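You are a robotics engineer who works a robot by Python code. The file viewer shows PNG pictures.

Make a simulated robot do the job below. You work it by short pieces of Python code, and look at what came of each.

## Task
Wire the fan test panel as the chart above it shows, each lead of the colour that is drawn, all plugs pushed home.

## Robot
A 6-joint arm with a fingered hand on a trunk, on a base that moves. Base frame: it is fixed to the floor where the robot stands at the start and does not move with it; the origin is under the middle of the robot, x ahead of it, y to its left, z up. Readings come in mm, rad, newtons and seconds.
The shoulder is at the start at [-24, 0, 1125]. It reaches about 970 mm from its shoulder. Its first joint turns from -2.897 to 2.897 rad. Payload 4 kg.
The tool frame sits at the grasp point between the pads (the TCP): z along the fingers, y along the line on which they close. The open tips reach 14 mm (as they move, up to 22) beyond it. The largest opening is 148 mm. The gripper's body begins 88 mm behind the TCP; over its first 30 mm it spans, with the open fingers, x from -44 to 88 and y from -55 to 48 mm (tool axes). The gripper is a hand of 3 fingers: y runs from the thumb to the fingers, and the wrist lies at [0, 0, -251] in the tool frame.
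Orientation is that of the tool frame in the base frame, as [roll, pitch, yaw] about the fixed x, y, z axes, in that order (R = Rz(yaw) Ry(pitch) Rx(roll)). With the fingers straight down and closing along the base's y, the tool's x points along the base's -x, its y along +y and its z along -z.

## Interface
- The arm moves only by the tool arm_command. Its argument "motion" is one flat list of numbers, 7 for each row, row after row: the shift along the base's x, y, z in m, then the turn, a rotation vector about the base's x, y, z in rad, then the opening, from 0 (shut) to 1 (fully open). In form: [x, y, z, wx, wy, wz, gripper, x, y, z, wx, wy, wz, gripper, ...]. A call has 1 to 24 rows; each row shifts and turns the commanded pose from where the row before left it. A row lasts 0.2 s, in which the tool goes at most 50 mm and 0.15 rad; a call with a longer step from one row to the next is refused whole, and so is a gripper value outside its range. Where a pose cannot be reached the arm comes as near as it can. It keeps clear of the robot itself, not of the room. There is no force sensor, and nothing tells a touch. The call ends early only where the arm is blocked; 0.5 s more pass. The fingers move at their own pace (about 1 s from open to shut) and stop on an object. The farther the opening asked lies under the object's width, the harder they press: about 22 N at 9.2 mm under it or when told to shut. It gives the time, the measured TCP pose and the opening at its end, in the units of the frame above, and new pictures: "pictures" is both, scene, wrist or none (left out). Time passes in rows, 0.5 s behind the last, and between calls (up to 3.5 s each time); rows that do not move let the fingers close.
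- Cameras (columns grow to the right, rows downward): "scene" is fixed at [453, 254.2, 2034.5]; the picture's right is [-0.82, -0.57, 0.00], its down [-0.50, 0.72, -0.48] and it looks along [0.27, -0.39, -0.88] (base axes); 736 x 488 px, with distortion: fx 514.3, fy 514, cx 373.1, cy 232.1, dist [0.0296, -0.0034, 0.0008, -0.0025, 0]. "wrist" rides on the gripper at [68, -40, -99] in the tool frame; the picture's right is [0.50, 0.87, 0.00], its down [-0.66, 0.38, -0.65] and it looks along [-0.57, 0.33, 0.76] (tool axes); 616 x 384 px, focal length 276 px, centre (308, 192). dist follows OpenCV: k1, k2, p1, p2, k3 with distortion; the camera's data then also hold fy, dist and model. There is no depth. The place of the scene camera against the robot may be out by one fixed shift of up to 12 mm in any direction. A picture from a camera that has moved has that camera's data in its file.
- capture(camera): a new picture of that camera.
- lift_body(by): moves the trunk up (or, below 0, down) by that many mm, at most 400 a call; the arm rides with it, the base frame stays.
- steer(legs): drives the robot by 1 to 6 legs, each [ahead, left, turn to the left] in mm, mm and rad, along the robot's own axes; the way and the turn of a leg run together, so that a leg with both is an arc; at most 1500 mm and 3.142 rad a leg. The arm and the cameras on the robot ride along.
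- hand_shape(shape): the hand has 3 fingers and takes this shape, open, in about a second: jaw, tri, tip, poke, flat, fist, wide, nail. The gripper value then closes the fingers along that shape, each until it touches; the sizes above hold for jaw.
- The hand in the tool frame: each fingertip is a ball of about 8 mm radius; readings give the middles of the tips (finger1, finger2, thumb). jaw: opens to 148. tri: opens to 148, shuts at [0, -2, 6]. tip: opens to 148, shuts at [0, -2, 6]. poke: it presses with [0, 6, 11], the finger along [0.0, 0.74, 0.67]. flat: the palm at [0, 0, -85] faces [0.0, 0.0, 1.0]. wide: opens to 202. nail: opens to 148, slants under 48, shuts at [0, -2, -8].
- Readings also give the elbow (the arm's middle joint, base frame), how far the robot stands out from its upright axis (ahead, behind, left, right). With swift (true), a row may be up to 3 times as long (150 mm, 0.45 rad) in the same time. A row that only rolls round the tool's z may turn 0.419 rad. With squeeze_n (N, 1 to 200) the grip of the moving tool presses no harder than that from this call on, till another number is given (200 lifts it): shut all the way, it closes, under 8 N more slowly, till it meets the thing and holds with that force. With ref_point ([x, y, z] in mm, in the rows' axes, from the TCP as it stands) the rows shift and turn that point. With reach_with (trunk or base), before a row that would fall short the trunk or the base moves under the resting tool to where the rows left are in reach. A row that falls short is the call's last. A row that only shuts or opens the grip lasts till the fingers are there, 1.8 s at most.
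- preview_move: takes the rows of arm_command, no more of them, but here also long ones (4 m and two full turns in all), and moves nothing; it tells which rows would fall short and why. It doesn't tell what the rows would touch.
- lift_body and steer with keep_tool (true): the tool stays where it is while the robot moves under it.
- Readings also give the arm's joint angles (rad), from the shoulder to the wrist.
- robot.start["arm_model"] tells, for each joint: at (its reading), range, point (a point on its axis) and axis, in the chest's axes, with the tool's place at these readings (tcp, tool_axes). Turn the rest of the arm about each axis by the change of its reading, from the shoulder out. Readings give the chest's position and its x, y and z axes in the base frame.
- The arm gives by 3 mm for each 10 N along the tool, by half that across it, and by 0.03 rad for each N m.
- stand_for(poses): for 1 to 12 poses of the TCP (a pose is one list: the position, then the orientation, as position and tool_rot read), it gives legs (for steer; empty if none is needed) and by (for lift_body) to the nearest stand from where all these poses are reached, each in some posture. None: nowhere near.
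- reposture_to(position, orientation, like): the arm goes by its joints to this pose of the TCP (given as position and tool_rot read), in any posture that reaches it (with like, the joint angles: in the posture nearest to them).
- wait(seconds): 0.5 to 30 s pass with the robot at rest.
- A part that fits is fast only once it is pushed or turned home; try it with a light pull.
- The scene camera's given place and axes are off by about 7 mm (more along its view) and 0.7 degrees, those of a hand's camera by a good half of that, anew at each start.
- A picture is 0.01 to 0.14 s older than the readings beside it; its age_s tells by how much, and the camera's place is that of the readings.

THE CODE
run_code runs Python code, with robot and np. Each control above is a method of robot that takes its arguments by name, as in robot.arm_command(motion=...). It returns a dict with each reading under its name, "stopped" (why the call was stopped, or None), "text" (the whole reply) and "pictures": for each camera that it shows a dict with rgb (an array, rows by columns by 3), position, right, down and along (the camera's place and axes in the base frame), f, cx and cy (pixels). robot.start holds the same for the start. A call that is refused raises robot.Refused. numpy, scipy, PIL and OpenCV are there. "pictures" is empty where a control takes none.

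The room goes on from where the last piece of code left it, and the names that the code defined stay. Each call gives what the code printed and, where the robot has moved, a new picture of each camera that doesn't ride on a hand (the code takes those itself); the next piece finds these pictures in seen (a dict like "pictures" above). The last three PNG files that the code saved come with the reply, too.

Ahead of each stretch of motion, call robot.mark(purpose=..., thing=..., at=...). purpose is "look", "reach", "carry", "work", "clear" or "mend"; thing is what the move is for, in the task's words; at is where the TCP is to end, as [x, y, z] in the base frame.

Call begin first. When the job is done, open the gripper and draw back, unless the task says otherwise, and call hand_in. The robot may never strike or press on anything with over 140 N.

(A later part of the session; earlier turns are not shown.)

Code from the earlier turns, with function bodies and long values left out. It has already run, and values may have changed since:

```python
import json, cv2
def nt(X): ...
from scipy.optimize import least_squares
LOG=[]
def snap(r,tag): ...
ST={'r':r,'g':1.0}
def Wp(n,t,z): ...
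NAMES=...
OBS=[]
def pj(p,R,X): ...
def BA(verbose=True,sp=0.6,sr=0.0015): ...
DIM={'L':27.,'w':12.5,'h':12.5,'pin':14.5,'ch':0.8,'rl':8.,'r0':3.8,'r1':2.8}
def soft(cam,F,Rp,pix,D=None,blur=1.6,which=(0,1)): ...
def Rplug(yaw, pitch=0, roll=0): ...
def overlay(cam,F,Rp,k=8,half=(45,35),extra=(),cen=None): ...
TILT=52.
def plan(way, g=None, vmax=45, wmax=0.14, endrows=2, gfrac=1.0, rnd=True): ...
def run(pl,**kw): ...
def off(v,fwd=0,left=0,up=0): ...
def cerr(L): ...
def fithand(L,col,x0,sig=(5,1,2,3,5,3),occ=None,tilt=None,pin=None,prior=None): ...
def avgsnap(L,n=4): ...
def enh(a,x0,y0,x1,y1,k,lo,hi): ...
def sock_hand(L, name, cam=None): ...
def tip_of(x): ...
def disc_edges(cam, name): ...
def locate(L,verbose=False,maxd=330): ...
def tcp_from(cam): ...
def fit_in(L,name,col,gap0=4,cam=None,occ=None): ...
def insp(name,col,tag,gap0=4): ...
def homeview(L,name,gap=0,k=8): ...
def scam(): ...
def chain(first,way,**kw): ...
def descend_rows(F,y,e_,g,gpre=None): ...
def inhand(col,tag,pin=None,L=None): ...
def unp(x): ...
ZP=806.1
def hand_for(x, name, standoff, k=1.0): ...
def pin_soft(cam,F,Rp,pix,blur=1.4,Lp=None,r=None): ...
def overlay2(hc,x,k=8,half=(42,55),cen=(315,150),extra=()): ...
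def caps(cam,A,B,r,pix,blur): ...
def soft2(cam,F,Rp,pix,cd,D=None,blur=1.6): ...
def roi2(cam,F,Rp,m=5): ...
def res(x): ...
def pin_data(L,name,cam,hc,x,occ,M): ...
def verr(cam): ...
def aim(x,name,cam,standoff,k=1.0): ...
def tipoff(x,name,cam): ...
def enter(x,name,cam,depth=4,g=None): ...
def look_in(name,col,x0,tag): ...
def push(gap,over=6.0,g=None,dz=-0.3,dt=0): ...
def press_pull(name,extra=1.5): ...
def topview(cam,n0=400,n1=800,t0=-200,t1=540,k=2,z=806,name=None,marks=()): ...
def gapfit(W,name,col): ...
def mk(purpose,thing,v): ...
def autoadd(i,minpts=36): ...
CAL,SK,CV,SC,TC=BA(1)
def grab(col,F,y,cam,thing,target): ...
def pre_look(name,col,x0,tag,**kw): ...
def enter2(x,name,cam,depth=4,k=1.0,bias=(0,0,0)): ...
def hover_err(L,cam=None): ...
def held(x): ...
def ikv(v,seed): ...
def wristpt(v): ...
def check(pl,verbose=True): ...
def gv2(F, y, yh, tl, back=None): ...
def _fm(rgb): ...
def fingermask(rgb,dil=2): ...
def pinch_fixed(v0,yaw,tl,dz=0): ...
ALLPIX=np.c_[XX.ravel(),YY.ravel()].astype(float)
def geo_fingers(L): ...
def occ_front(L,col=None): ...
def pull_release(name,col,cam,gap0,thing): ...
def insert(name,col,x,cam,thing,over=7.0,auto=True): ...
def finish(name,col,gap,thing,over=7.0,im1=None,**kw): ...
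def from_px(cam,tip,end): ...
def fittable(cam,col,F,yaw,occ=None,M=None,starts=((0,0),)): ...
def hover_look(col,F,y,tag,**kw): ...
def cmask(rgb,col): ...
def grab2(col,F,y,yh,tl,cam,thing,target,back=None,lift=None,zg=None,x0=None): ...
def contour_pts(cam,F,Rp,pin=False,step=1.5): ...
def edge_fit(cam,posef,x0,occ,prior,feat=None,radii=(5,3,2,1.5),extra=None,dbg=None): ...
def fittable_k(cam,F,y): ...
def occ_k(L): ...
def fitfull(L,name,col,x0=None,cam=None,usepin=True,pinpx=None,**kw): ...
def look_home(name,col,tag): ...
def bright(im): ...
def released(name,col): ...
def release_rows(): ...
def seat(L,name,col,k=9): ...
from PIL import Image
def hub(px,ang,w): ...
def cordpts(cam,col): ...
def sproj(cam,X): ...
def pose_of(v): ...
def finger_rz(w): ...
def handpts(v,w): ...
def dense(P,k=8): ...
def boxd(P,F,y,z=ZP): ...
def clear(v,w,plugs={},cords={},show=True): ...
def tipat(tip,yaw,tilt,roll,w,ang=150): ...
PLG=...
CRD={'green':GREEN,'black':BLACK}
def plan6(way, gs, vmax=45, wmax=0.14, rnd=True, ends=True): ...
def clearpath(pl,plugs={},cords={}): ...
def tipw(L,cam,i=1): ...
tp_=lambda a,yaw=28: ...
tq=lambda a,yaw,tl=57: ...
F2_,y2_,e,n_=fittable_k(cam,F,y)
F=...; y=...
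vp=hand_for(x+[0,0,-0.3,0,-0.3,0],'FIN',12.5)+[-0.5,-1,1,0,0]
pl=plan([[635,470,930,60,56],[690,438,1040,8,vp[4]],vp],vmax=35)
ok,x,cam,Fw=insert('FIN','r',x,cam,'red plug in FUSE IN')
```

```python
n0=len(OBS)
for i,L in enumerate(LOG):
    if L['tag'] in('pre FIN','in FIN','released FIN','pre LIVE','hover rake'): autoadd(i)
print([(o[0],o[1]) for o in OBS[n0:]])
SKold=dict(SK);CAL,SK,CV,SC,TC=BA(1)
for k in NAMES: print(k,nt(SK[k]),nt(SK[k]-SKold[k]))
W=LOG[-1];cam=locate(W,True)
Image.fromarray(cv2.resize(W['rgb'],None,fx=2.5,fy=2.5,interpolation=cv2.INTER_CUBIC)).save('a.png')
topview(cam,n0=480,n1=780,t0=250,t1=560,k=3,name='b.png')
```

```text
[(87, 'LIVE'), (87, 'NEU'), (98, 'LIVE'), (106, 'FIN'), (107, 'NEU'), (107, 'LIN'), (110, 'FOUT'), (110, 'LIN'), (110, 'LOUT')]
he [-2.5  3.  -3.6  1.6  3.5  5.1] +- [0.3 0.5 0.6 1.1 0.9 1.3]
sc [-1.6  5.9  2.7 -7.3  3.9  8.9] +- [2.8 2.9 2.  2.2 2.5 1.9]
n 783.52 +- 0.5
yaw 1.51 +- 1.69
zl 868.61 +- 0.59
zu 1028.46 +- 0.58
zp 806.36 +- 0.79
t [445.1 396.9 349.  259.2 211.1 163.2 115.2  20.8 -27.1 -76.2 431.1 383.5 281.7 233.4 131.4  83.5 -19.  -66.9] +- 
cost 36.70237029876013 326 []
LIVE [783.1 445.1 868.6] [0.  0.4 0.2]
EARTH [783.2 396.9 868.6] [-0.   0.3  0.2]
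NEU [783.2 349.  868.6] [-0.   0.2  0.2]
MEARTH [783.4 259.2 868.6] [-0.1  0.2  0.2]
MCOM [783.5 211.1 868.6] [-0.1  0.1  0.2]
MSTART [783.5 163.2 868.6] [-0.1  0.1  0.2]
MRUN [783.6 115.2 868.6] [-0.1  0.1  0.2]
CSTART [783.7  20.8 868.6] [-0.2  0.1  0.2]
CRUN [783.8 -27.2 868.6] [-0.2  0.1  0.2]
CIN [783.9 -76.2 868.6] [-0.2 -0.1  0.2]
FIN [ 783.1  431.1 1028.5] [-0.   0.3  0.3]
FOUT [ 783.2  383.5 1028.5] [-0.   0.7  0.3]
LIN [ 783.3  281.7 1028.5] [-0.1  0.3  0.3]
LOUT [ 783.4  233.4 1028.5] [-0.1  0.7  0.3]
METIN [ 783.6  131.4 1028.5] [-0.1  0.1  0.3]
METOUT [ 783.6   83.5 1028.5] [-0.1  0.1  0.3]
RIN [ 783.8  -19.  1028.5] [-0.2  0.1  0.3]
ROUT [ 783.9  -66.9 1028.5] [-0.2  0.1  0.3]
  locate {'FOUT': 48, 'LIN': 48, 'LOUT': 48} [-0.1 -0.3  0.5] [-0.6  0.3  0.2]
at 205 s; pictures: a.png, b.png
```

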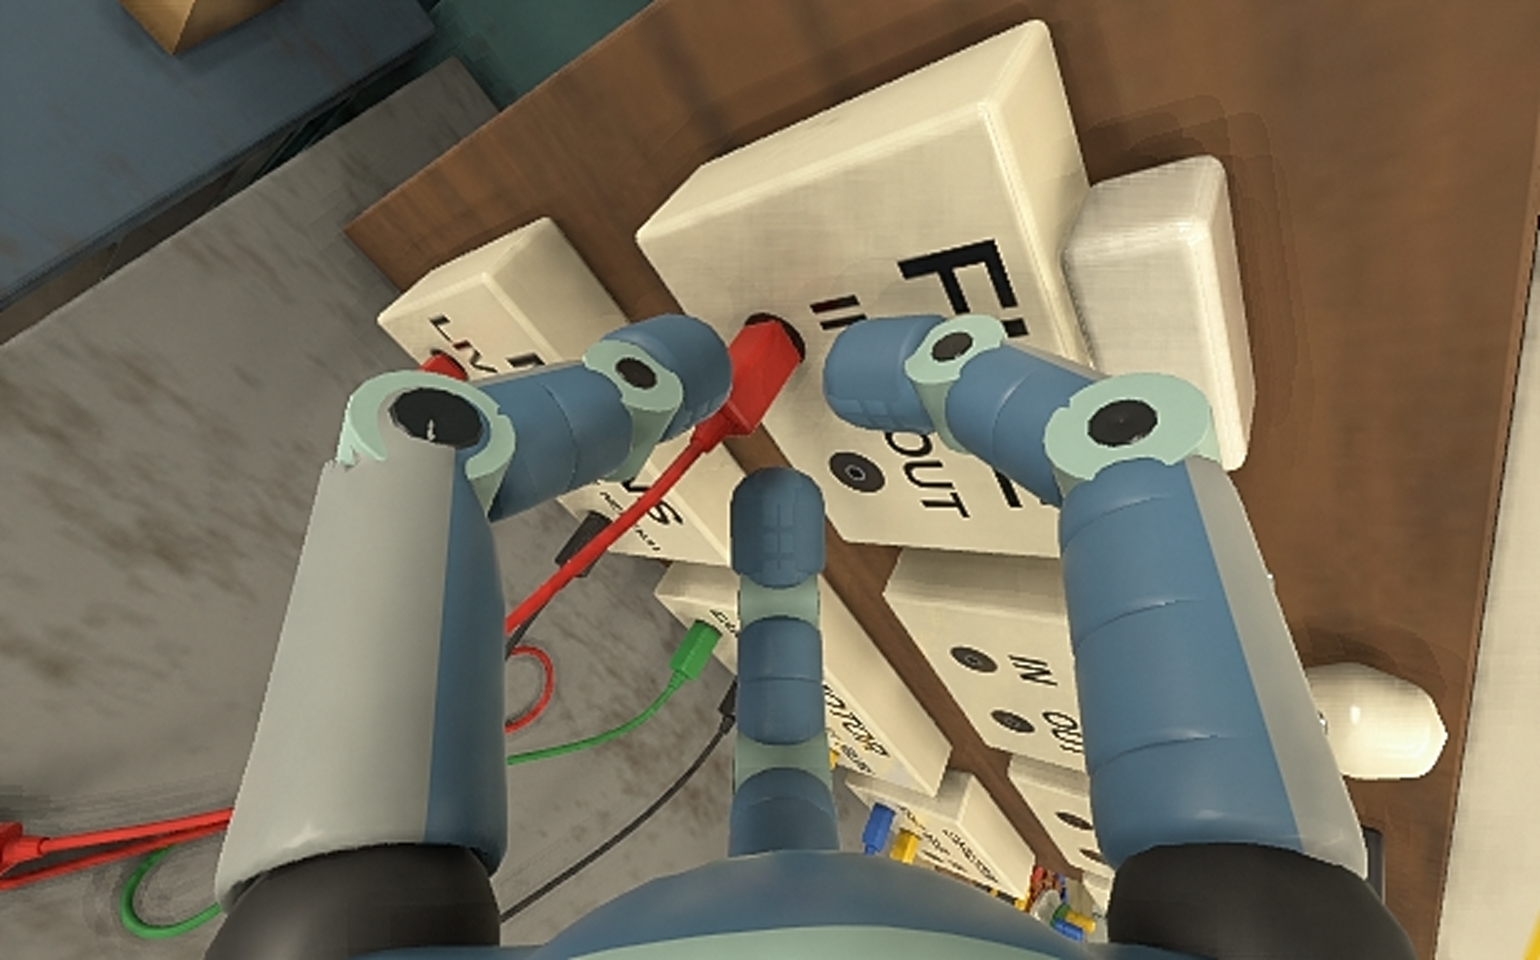

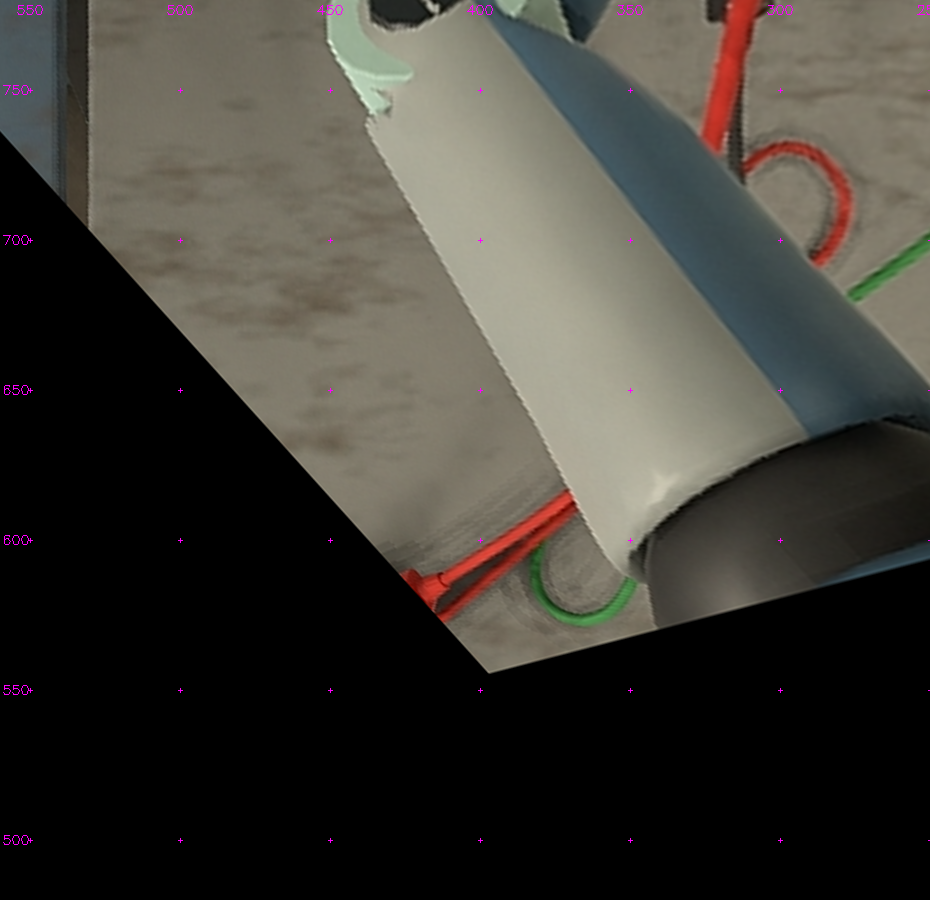

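```python
def simview(v,pts,lines=()):
    p,R=pose_of(v);cp,cR=p+R@TC[0],R@TC[1];im=np.full((384,616,3),200,np.uint8);im[FM25>0]=90
    for k,X in pts.items():
        u=pj(cp,cR,Wp(*X))
        if (Wp(*X)-cp)@cR[:,2]>0: cv2.circle(im,(int(u[0]),int(u[1])),4,(255,0,0),-1);cv2.putText(im,k,(int(u[0])+5,int(u[1])),0,0.45,(0,0,255),1)
    cv2.putText(im,str(np.round(v).astype(int)),(5,15),0,0.5,(0,0,0),1);return im
FM25=fingermask(LOG[-1]['rgb'],1)
PT_={'B1':(570,450,815),'B2':(545,455,806),'hook':(650,350,840),'loop':(720,290,805),'FINc':(700,410,970),'FIN':(783,431,1028),'LIVE':(783,445,868),'g':(575,365,805)}
ims=[simview(np.array(v,float),PT_) for v in ([575,455,965,55,54],[590,450,1000,25,55],[560,450,950,30,54],[570,440,940,80,52])]
Image.fromarray(np.vstack([np.hstack(ims[:2]),np.hstack(ims[2:])])).save('a.png')
```

```text
at 205 s; pictures: a.png
```

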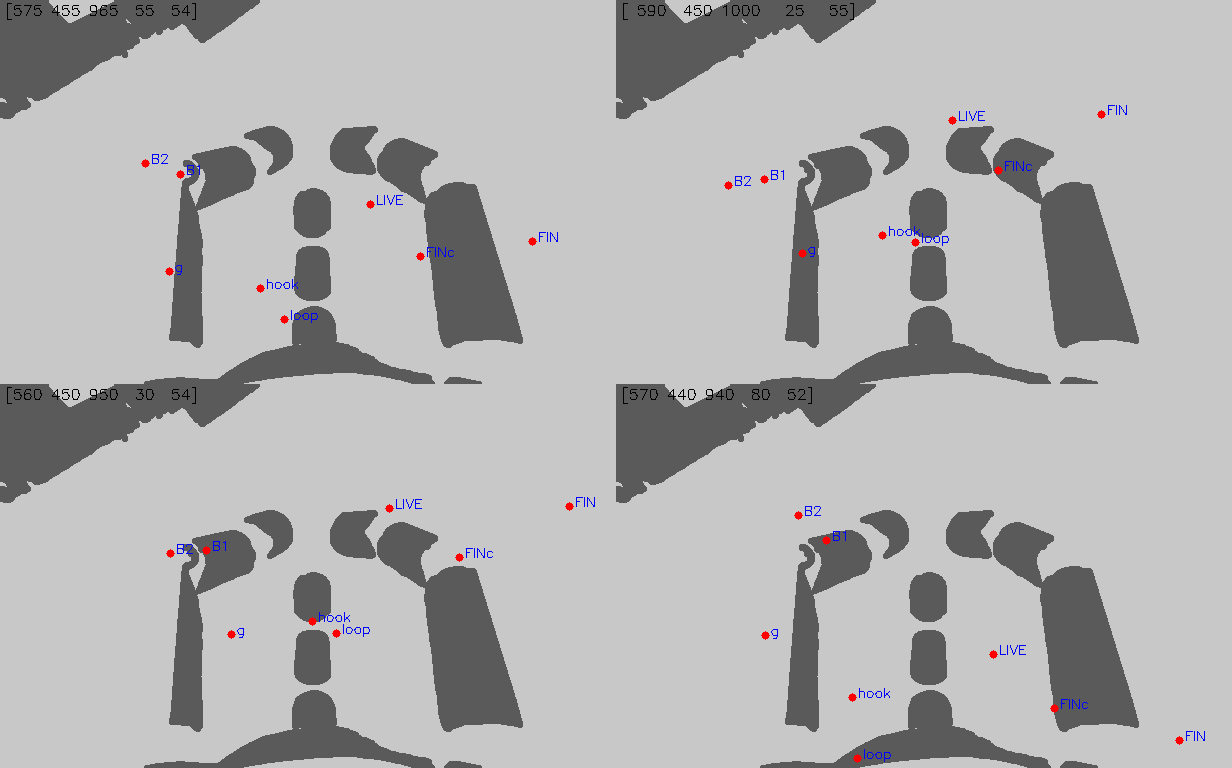

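```python
CRD['fin']=dense([[745,431,1028],[728,428,1020],[708,420,990],[690,405,940],[665,380,880],[645,355,845]])
PLG={k:PLG[k] for k in('EARTH','NEU','LIVE')};PLG['FIN']=((783.1,431.1),0,1028.5)
v1=np.array([597,440,955,65,53.])
pl=plan([[690,445,1075,6,58],[615,450,1020,35,55],v1],vmax=45);assert check(pl);clearpath(pl,PLG,CRD)
mk('reach','second red lead',[575,435,819]);run(pl)
W=snap(ST['r'],'way B');cam=locate(W,True)
Image.fromarray(cv2.resize(W['rgb'],None,fx=2.5,fy=2.5,interpolation=cv2.INTER_CUBIC)).save('a.png')
sc=scam();Image.fromarray(np.hstack([topview(cam,n0=480,n1=780,t0=250,t1=560,k=3),topview(sc,n0=480,n1=780,t0=250,t1=560,k=3)])).save('b.png')
```

```text
rows 10 max ik err 0.0 wrist n 573 cam n 657 q min [-32.  24. 105. -70. -41.  16.] max [-12.  35. 124.  62. -27.  86.] max step [ 3.  4.  8. 20.  3. 13.]
{'bench': (135.4, 'f2', 9), 'panel': (23.4, 'f1', 0), 'EARTH': (150.1, 'f2', 9), 'NEU': (154.4, 'f2', 9), 'LIVE': (150.5, 'f2', 9), 'FIN': (15.4, 'f2', 0), 'green': (128.8, 'f2', 9), 'black': (131.2, 'f2', 9), 'live': (127.1, 'f2', 9), 'fin': (15.3, 'f2', 0)}
t 206.9 cmd [597. 440. 955.  65.  53.] err [-0.5  2.1 -1.8] [-0.  -0.3  0.3] gw 26.2 q [-12.  35. 117. -69. -41.  85.]
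at 207 s; pictures: scene, a.png, b.png
```

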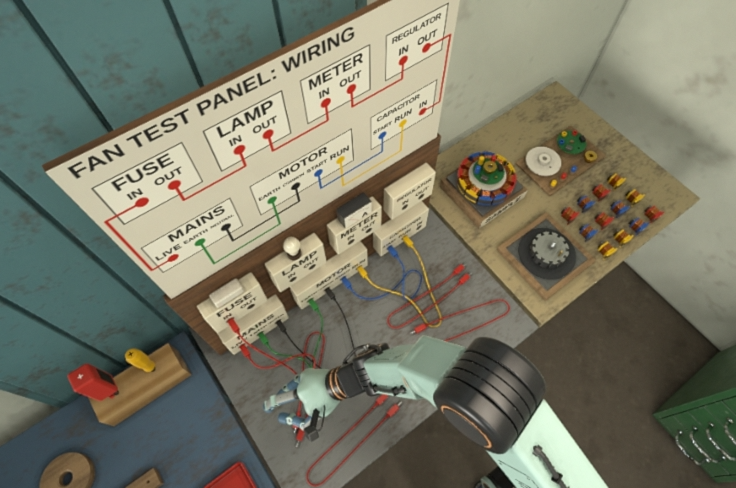

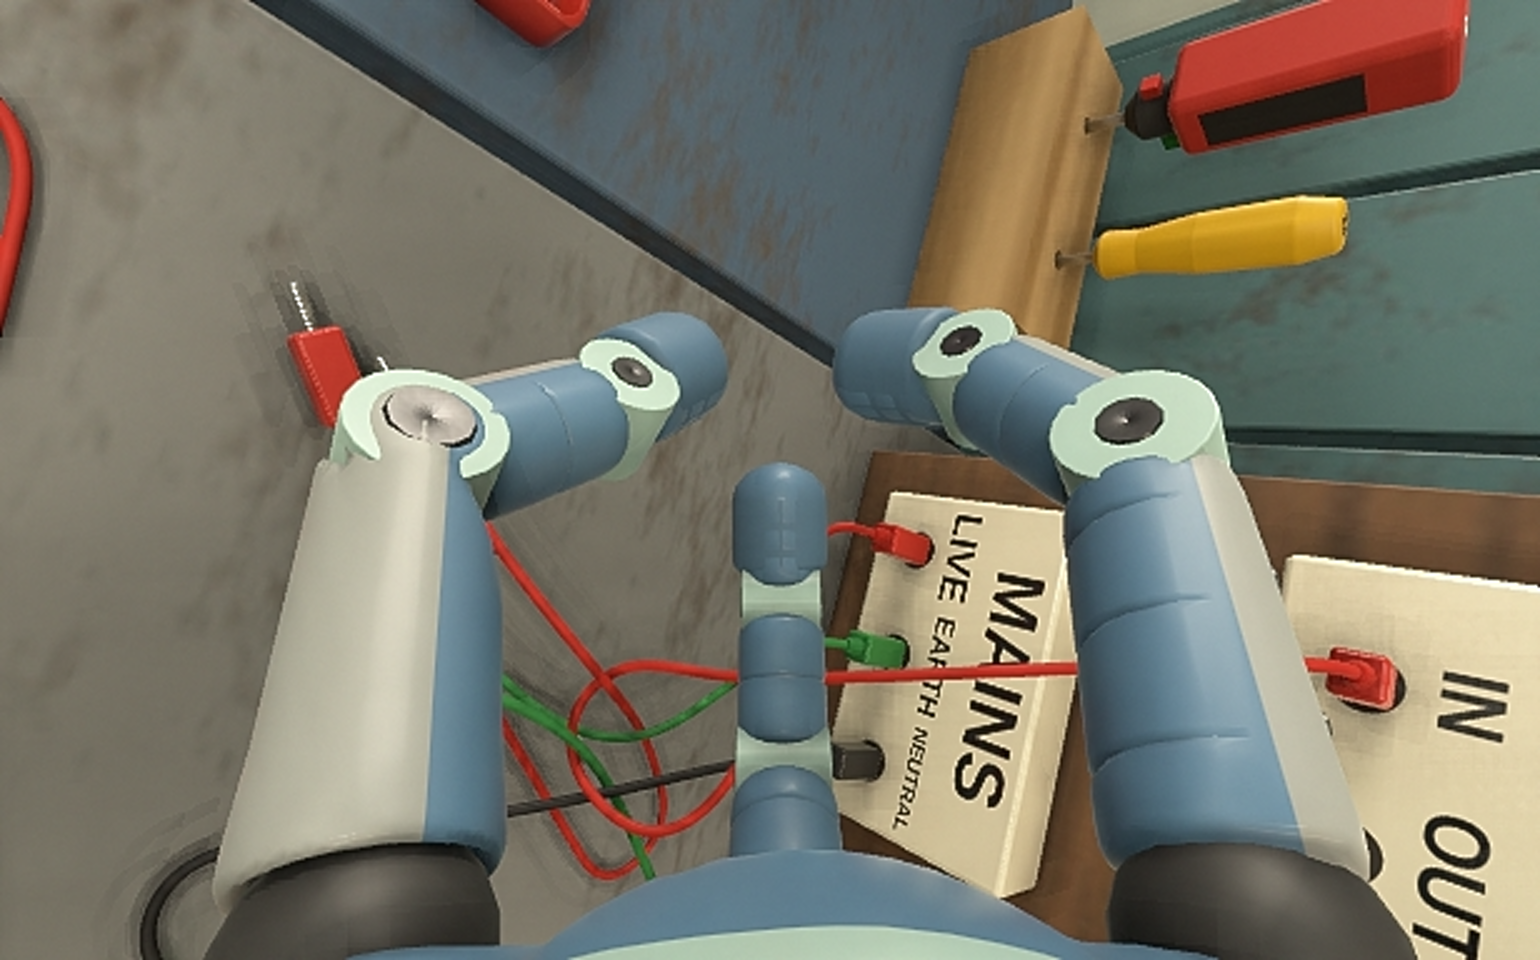

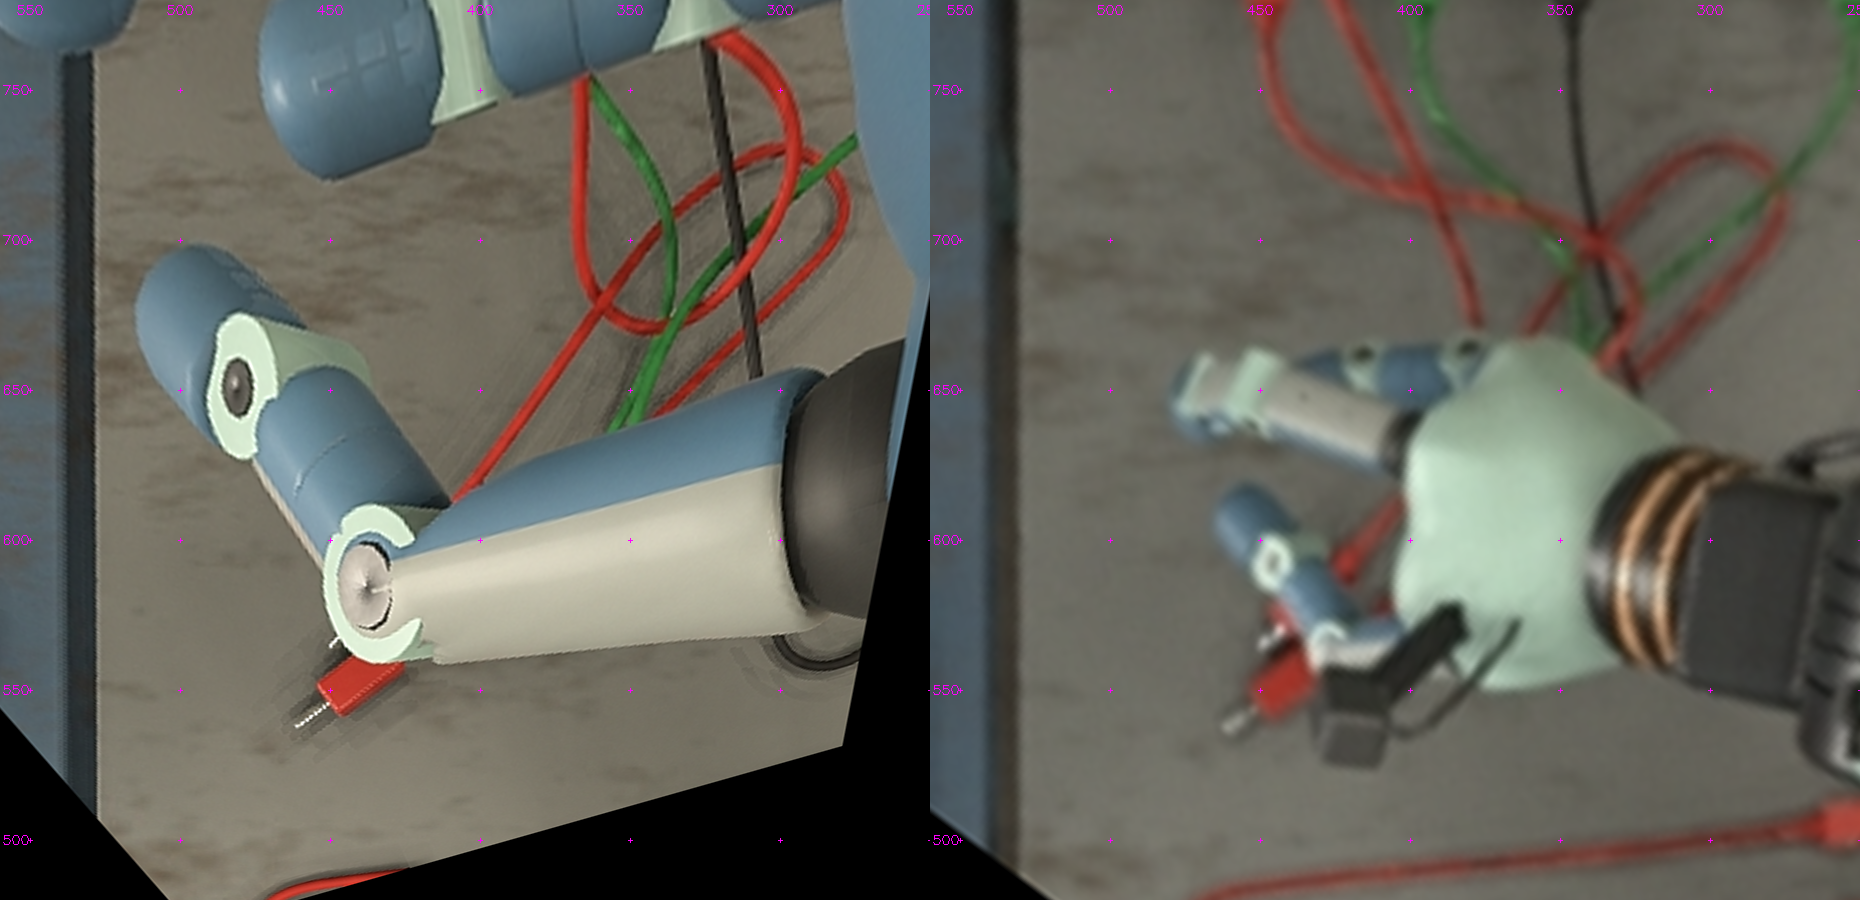

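```python
a=cv2.resize(W['rgb'][200:370,180:340],None,fx=6,fy=6,interpolation=cv2.INTER_CUBIC)
b=cv2.resize(sc['rgb'][300:470,220:380],None,fx=6,fy=6,interpolation=cv2.INTER_CUBIC)
Image.fromarray(np.hstack([a,b])).save('a.png')
FB2,yB2,e=fittable(cam,'r',Wp(546,450,ZP),128);print(nt(FB2),yB2,e)
Image.fromarray(np.hstack([overlay(cam,FB2,Rplug(yB2),k=8,half=(50,50)),topview(sc,n0=520,n1=620,t0=380,t1=480,k=8)])).save('b.png')
```

```text
[546.  450.9 806.1] 126.65439143016606 0.42230278717616826
at 207 s; pictures: a.png, b.png
```

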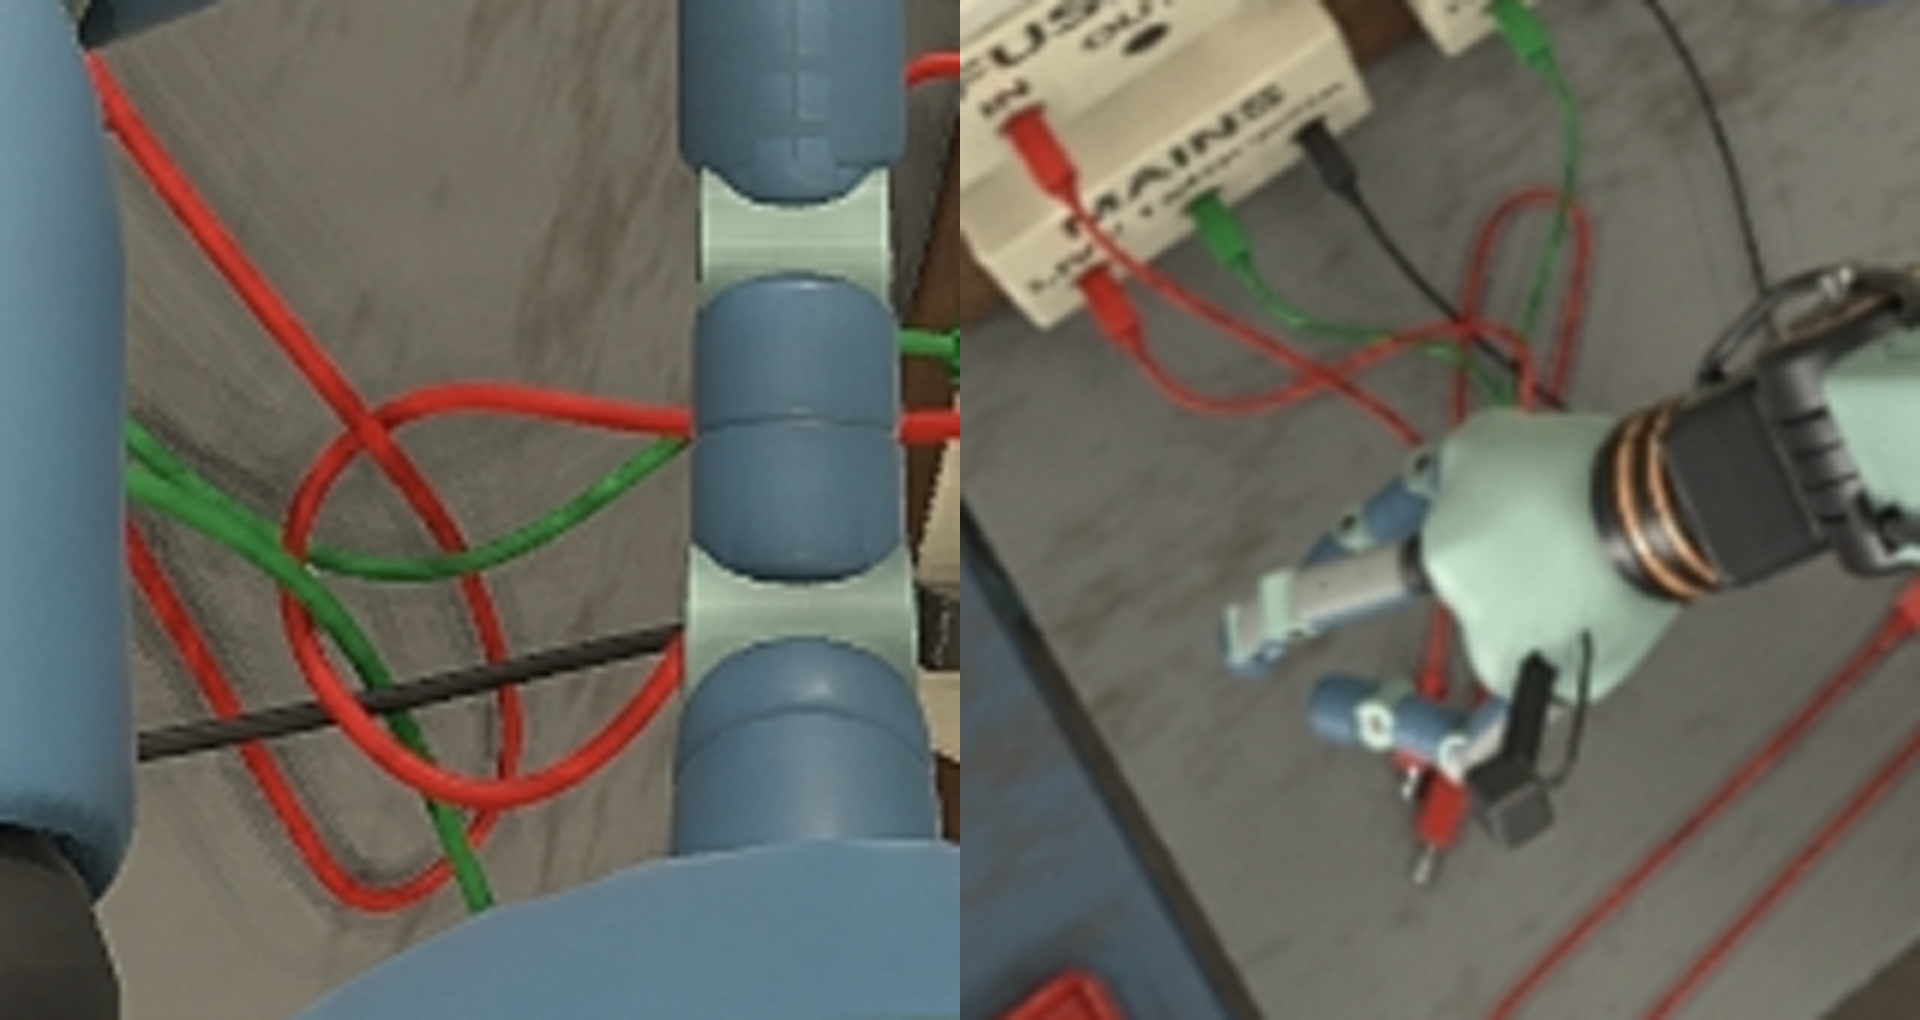

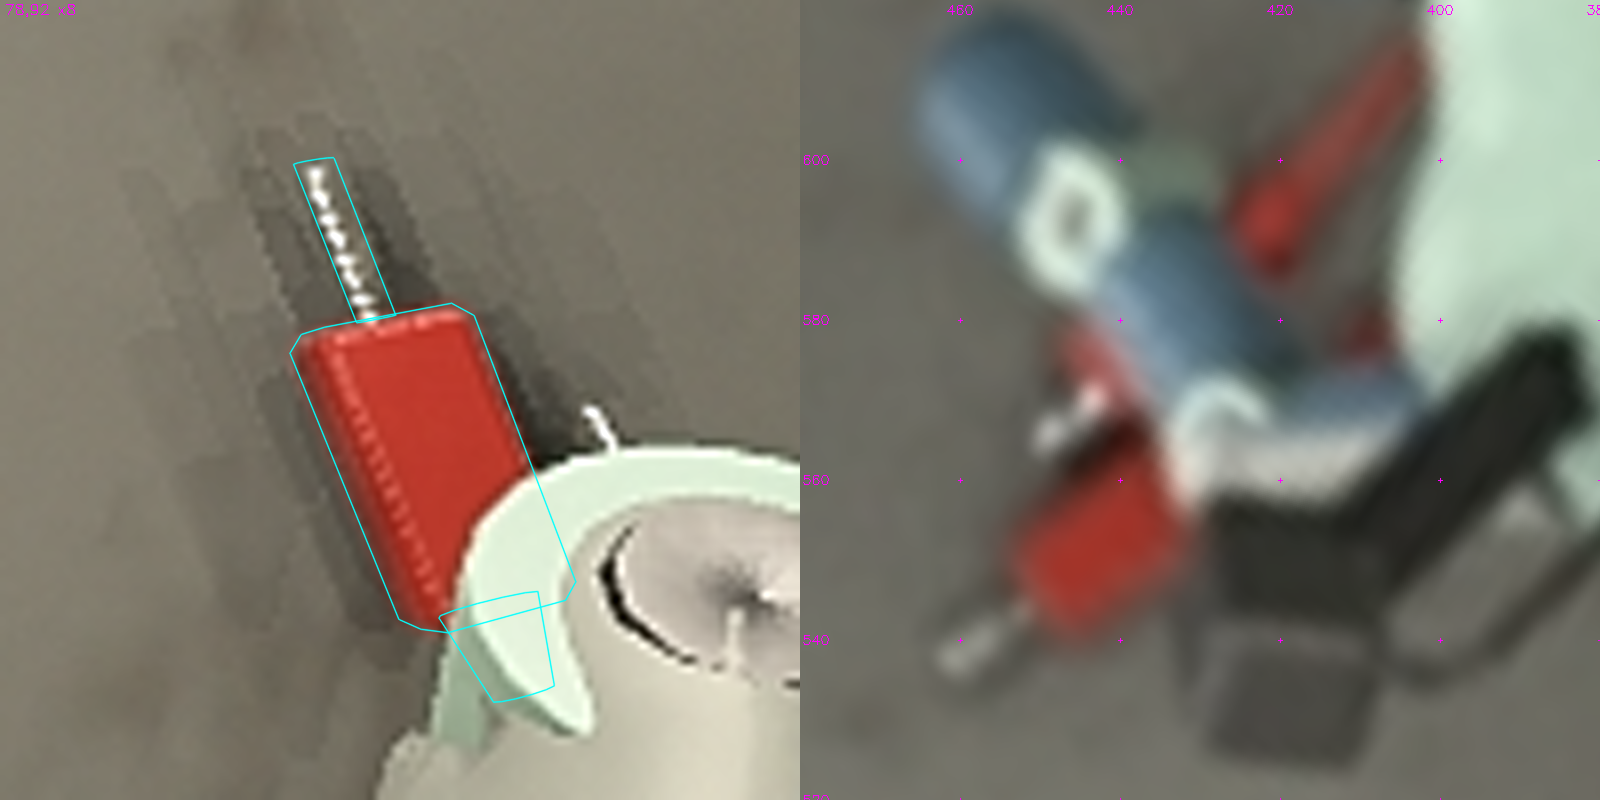

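```python
def tri(rays):
    A=np.zeros((3,3));b=np.zeros(3)
    for o,d in rays: d=d/np.linalg.norm(d);M=np.eye(3)-np.outer(d,d);A+=M;b+=M@o
    X=np.linalg.solve(A,b);return nt(X),[round(float(np.linalg.norm(np.cross(X-o,d/np.linalg.norm(d)))),1) for o,d in rays]
def rz(cam,n,t,z=806): o=np.array(cam['position']);return o,Wp(n,t,z)-o
def rp(cam,u): return cam['position'],cam['R']@np.r_[(np.array(u,float)-[308,192])/276.1,1]
cF=locate([L for L in LOG if L['tag']=='released FIN'][-1])
print('B2 tip',tri([rp(cam,(78+315/8-.5,92+168/8-.5)),rz(sc,536.5,462.5)]))
print('B1 tip',tri([rp(cam,(78+588/8-.5,92+408/8-.5)),rz(sc,564.3,450.3)]))
print('B1 relief end',tri([rz(cF,587.5,412),rz(sc,598,415)]))
print('C over B',tri([rp(cam,(180+372/6,200+428/6)),rz(sc,657,362)]))
Image.fromarray(np.hstack([topview(cF,n0=540,n1=640,t0=350,t1=450,k=8),topview(locate([L for L in LOG if L['tag']=='pre FIN'][-1]),n0=540,n1=640,t0=350,t1=450,k=8)])).save('b.png')
```

```text
B2 tip (array([538.4, 463.1, 797.3]), [0.6, 0.6])
B1 tip (array([564.5, 450.3, 805.2]), [0.1, 0.1])
B1 relief end (array([593.2, 415.9, 825.2]), [1.5, 1.5])
C over B (array([647.4, 366.4, 849.5]), [3.6, 3.6])
at 207 s; pictures: b.png
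```

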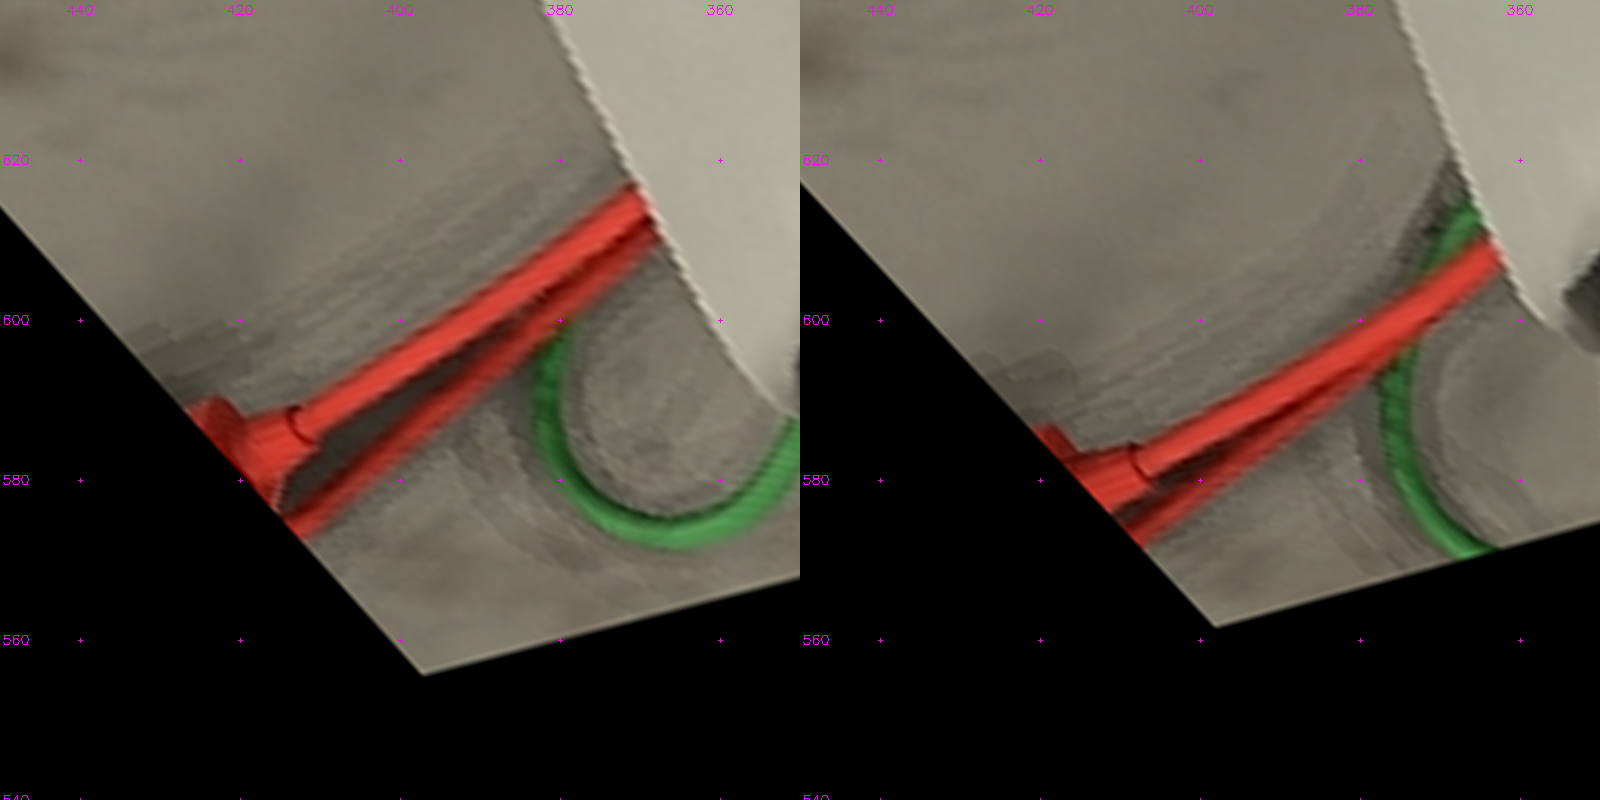

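```python
print(DIM)
def gv3(F,y,pitch,yh=None,rel=-6,back=22.6,up=12.5):
    R=Rplug(y,pitch,0);p=F-R[:,0]*back+R[:,2]*up
    return np.r_[nt(p),y if yh is None else yh,TILT+pitch-rel]
yB,pB=130,-22;FB1=Wp(564.5,450.3,802)-Rplug(yB,pB,0)[:,0]*13
print(nt(FB1),nt(FB1-Rplug(yB,pB,0)[:,0]*38))
PLG['B2']=((546,451),127);CRD['cloop']=dense([[645,355,845],[655,330,850],[680,330,870],[705,365,870],[715,410,860],[730,438,865]])
vg=gv3(FB1,yB,pB);print(vg);clear(vg,25,PLG,CRD)
vh=off(vg,-10,10,28);pl=plan([[580,428,905,112,42],vh],vmax=30);check(pl);clearpath(pl,PLG,CRD)
Image.fromarray(simview(vh,{'tip':(564.5,450.3,802),'rel':(594,415.5,822),'F':nt(FB1),'B2':(546,451,806)})).save('a.png')
```

```text
{'L': 28.0, 'w': 13.0, 'h': 13.0, 'pin': 14.0, 'ch': 1.4, 'rl': np.float64(7.805378515015838), 'r0': np.float64(4.323194456176215), 'r1': np.float64(2.7113661129029323), 'rc': np.float64(1.886602861147711)}
[572.2 441.1 806.9] [594.9 414.1 821.1]
[582.7 428.6 826.9 130.   36. ]
{'bench': (8.2, 'f2'), 'panel': (46.1, 'wr'), 'EARTH': (87.9, 'palm'), 'NEU': (89.3, 'palm'), 'LIVE': (99.9, 'palm'), 'FIN': (73.8, 'wr'), 'B2': (9.8, 'th'), 'green': (50.1, 'f2'), 'black': (53.9, 'palm'), 'live': (46.0, 'f2'), 'fin': (0.1, 'palm'), 'cloop': (26.7, 'palm')}
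rows 10 max ik err 0.0 wrist n 729 cam n 528 q min [ -12.   36.   76. -145.  -64.   89.] max [ -9.  57. 115. -77. -42. 105.] max step [ 1.  3.  5. 12.  3.  5.]
{'bench': (36.2, 'f2', 9), 'panel': (47.3, 'wr', 9), 'EARTH': (101.8, 'palm', 9), 'NEU': (99.8, 'palm', 9), 'LIVE': (105.8, 'f2', 9), 'FIN': (88.0, 'wr', 9), 'B2': (34.3, 'th', 9), 'green': (58.2, 'f2', 9), 'black': (69.8, 'th', 9), 'live': (55.8, 'f2', 9), 'fin': (15.8, 'f2', 9), 'cloop': (47.9, 'f2', 9)}
at 207 s; pictures: a.png
```

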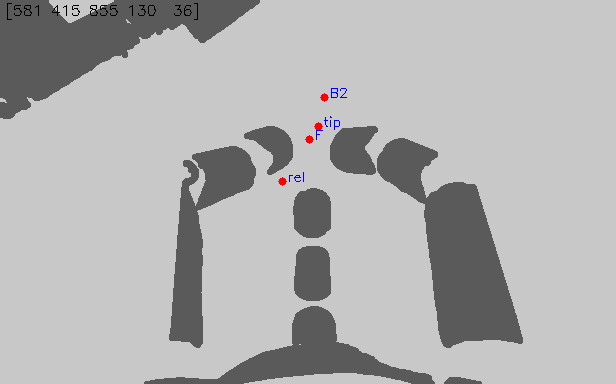

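```python
camway=cam;mk('reach','second red lead, first plug',vg);run(pl)
W=snap(ST['r'],'hover B1');cam=locate(W,True)
Image.fromarray(np.hstack([cv2.resize(W['rgb'],None,fx=2,fy=2,interpolation=cv2.INTER_CUBIC),overlay(cam,FB1,Rplug(yB,pB,0),k=8,half=(40,48))])).save('a.png')
sc2=scam();topview(sc2,n0=480,n1=780,t0=250,t1=560,k=3,name='b.png')
```

```text
t 209.4 cmd [581.5 414.5 854.9 130.   36. ] err [-0.   1.3 -1.7] [0.  0.  0.2] gw 26.2 q [ -12.   57.   76. -145.  -64.  102.]
at 209 s; pictures: scene, a.png, b.png
```

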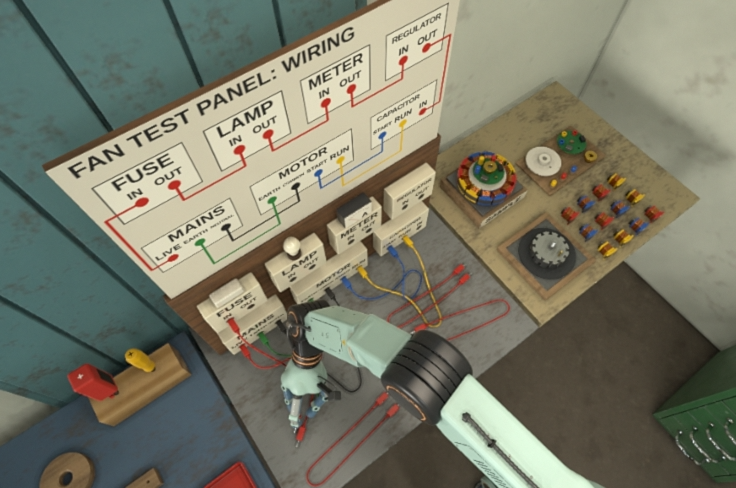

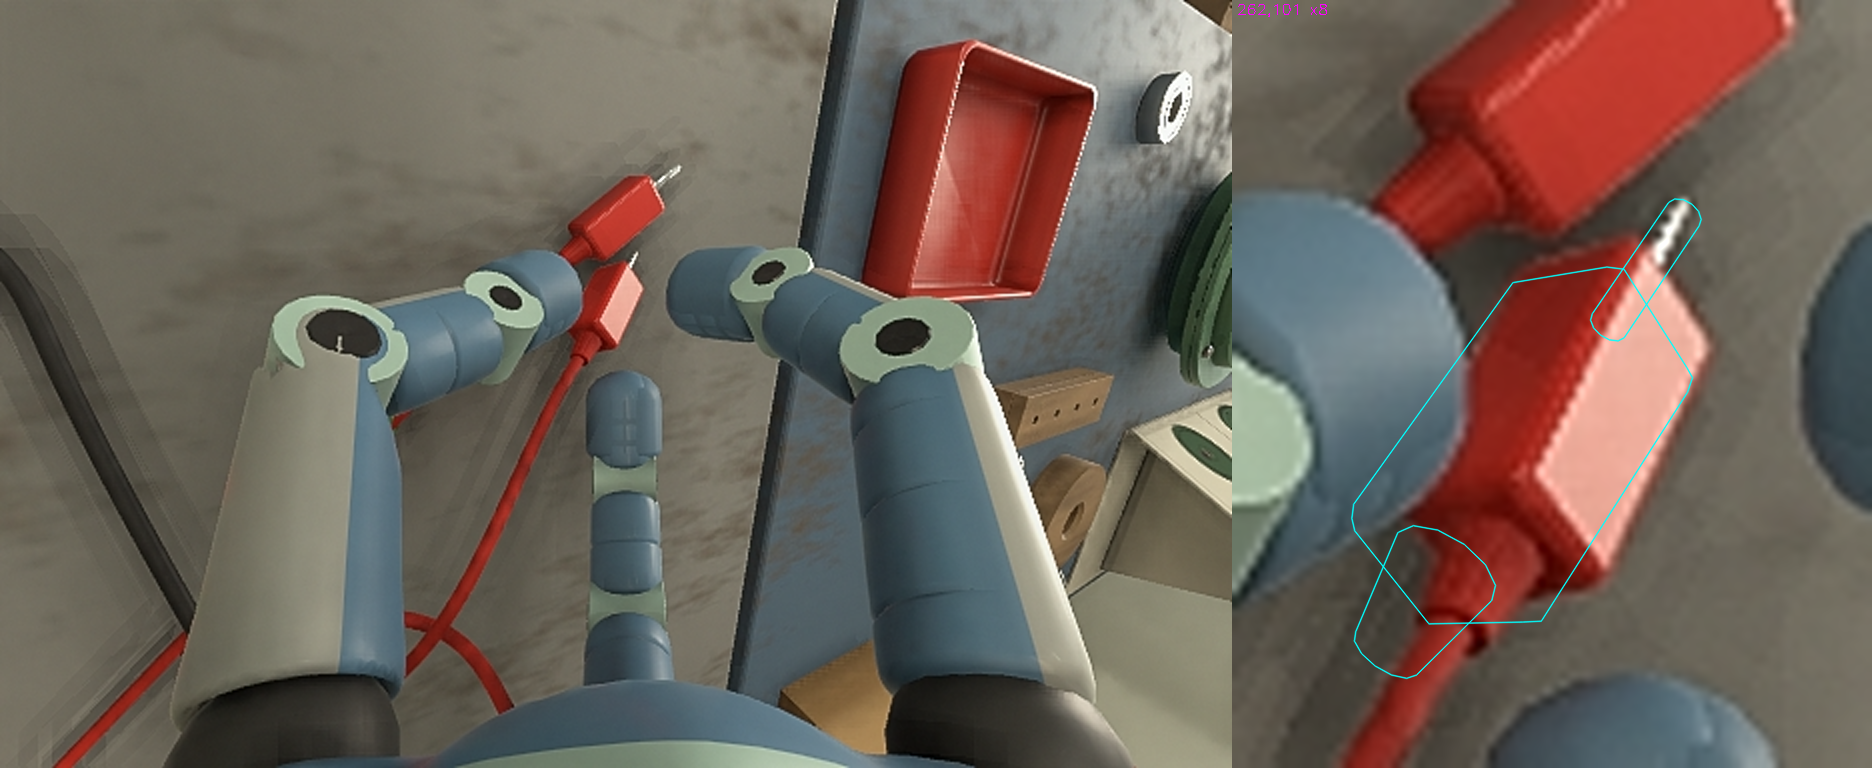

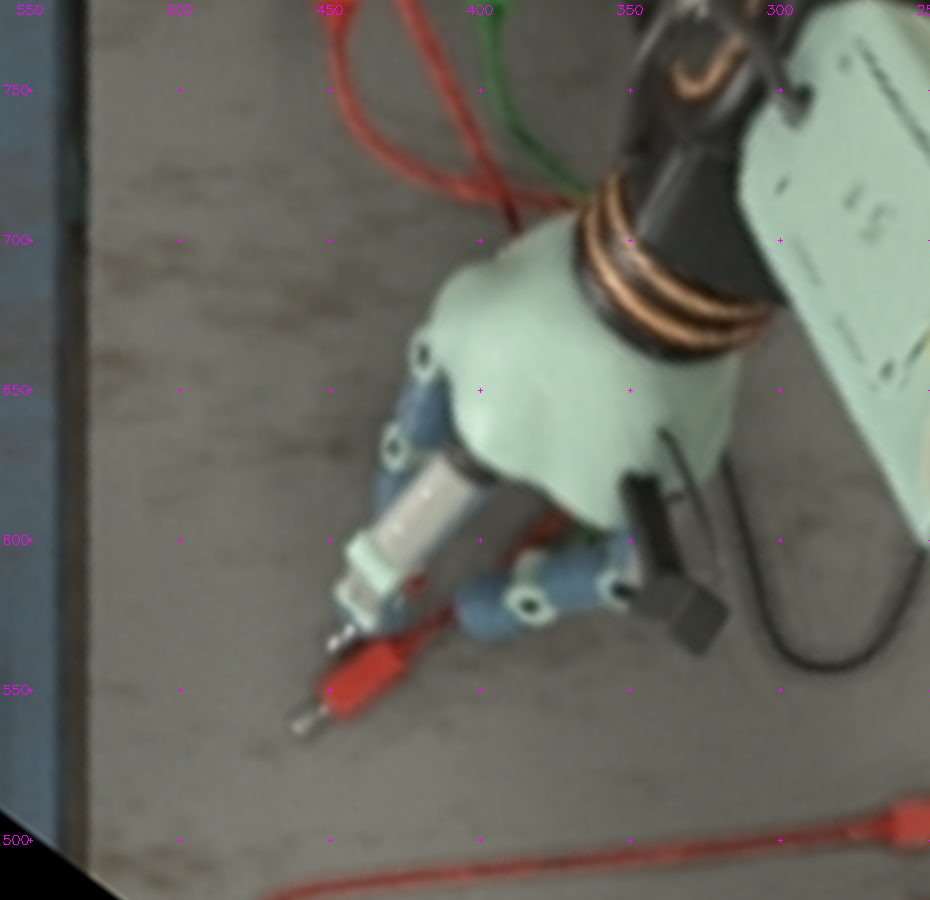

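```python
def o2p(u,x0,y0,k=8,ox=1232): return np.array([(u[0]-ox)/k-.5+x0,u[1]/k-.5+y0])
c_=5.9
PTS=[((-0.5,c_,c_),(1628,240)),((-0.5,-c_,c_),(1709,345)),((-27.5,-c_,c_),(1604,581)),((-27.5,c_,c_),(1534,478)),((-0.5,c_,-c_),(1522,270)),((12,0,0),(1680,216)),((-35.8,0,0),(1458,630))]
def fB(x):
    F_,R_=Wp(*x[:3]),Rplug(*x[3:6]);o=[]
    for P_,u in PTS: o+=list((pj(cam['position'],cam['R'],F_+R_@P_)-o2p(u,262,101))/0.6)
    o+=list((pj(camway['position'],camway['R'],F_+R_@[12.5,0,0])-[78+588/8-.5,92+410/8-.5])/1.5)
    o+=list((pj(cF['position'],cF['R'],F_+R_@[-35.8,0,0])-pj(cF['position'],cF['R'],Wp(587,412,806)))/1.5)
    return o
o=least_squares(fB,[572,441,807,130,-22,0],loss='soft_l1');xB=o.x;print(xB,o.fun)
occ=fingermask(cam['rgb'],2)
FB1,RB=Wp(*xB[:3]),Rplug(*xB[3:]);print('tip z',(FB1+RB@[12,0,0])[2]-2,'front edge z',min((FB1+RB@[0,s*6.2,-6.2])[2] for s in(-1,1)))
M=cmask(cam['rgb'],'r');FB2,yB2,e=fittable(cam,'r',Wp(546,451,ZP),127,occ=np.maximum(occ,(soft(cam,FB1,RB,ALLPIX,blur=5).reshape(384,616)>0.02).astype(occ.dtype)));print(nt(FB2),yB2,e)
Image.fromarray(np.hstack([overlay(cam,FB1,RB,k=8,half=(40,48)),overlay(cam,FB2,Rplug(yB2),k=8,half=(40,48))])).save('a.png')
PLG['B2']=(nt(FB2)[:2],yB2);vg=gv3(FB1,xB[3],xB[4]);print(vg);clear(vg,25,PLG,CRD)
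```

```text
[570.9 442.4 806.2 130.8 -31.2  -0.6] [ 2.1 -0.7  0.7  0.9  0.   1.8 -3.3 -0.4 -0.1  0.6 -3.2 -0.3  0.2 -0.1 -1.9 -0.4 -2.7  0.1]
tip z 798.0036272429302 front edge z 800.8512853245242
[543.7 450.4 806.1] 127.43523520959351 0.05705374759811278
[579.3 432.7 828.6 130.8  26.8]
{'bench': (10.8, 'f2'), 'panel': (70.3, 'wr'), 'EARTH': (103.0, 'palm'), 'NEU': (107.9, 'palm'), 'LIVE': (106.9, 'f2'), 'FIN': (69.3, 'wr'), 'B2': (8.1, 'th'), 'green': (62.2, 'f2'), 'black': (72.8, 'th'), 'live': (56.3, 'f2'), 'fin': (15.5, 'palm'), 'cloop': (46.0, 'palm')}
at 209 s; pictures: a.png
```

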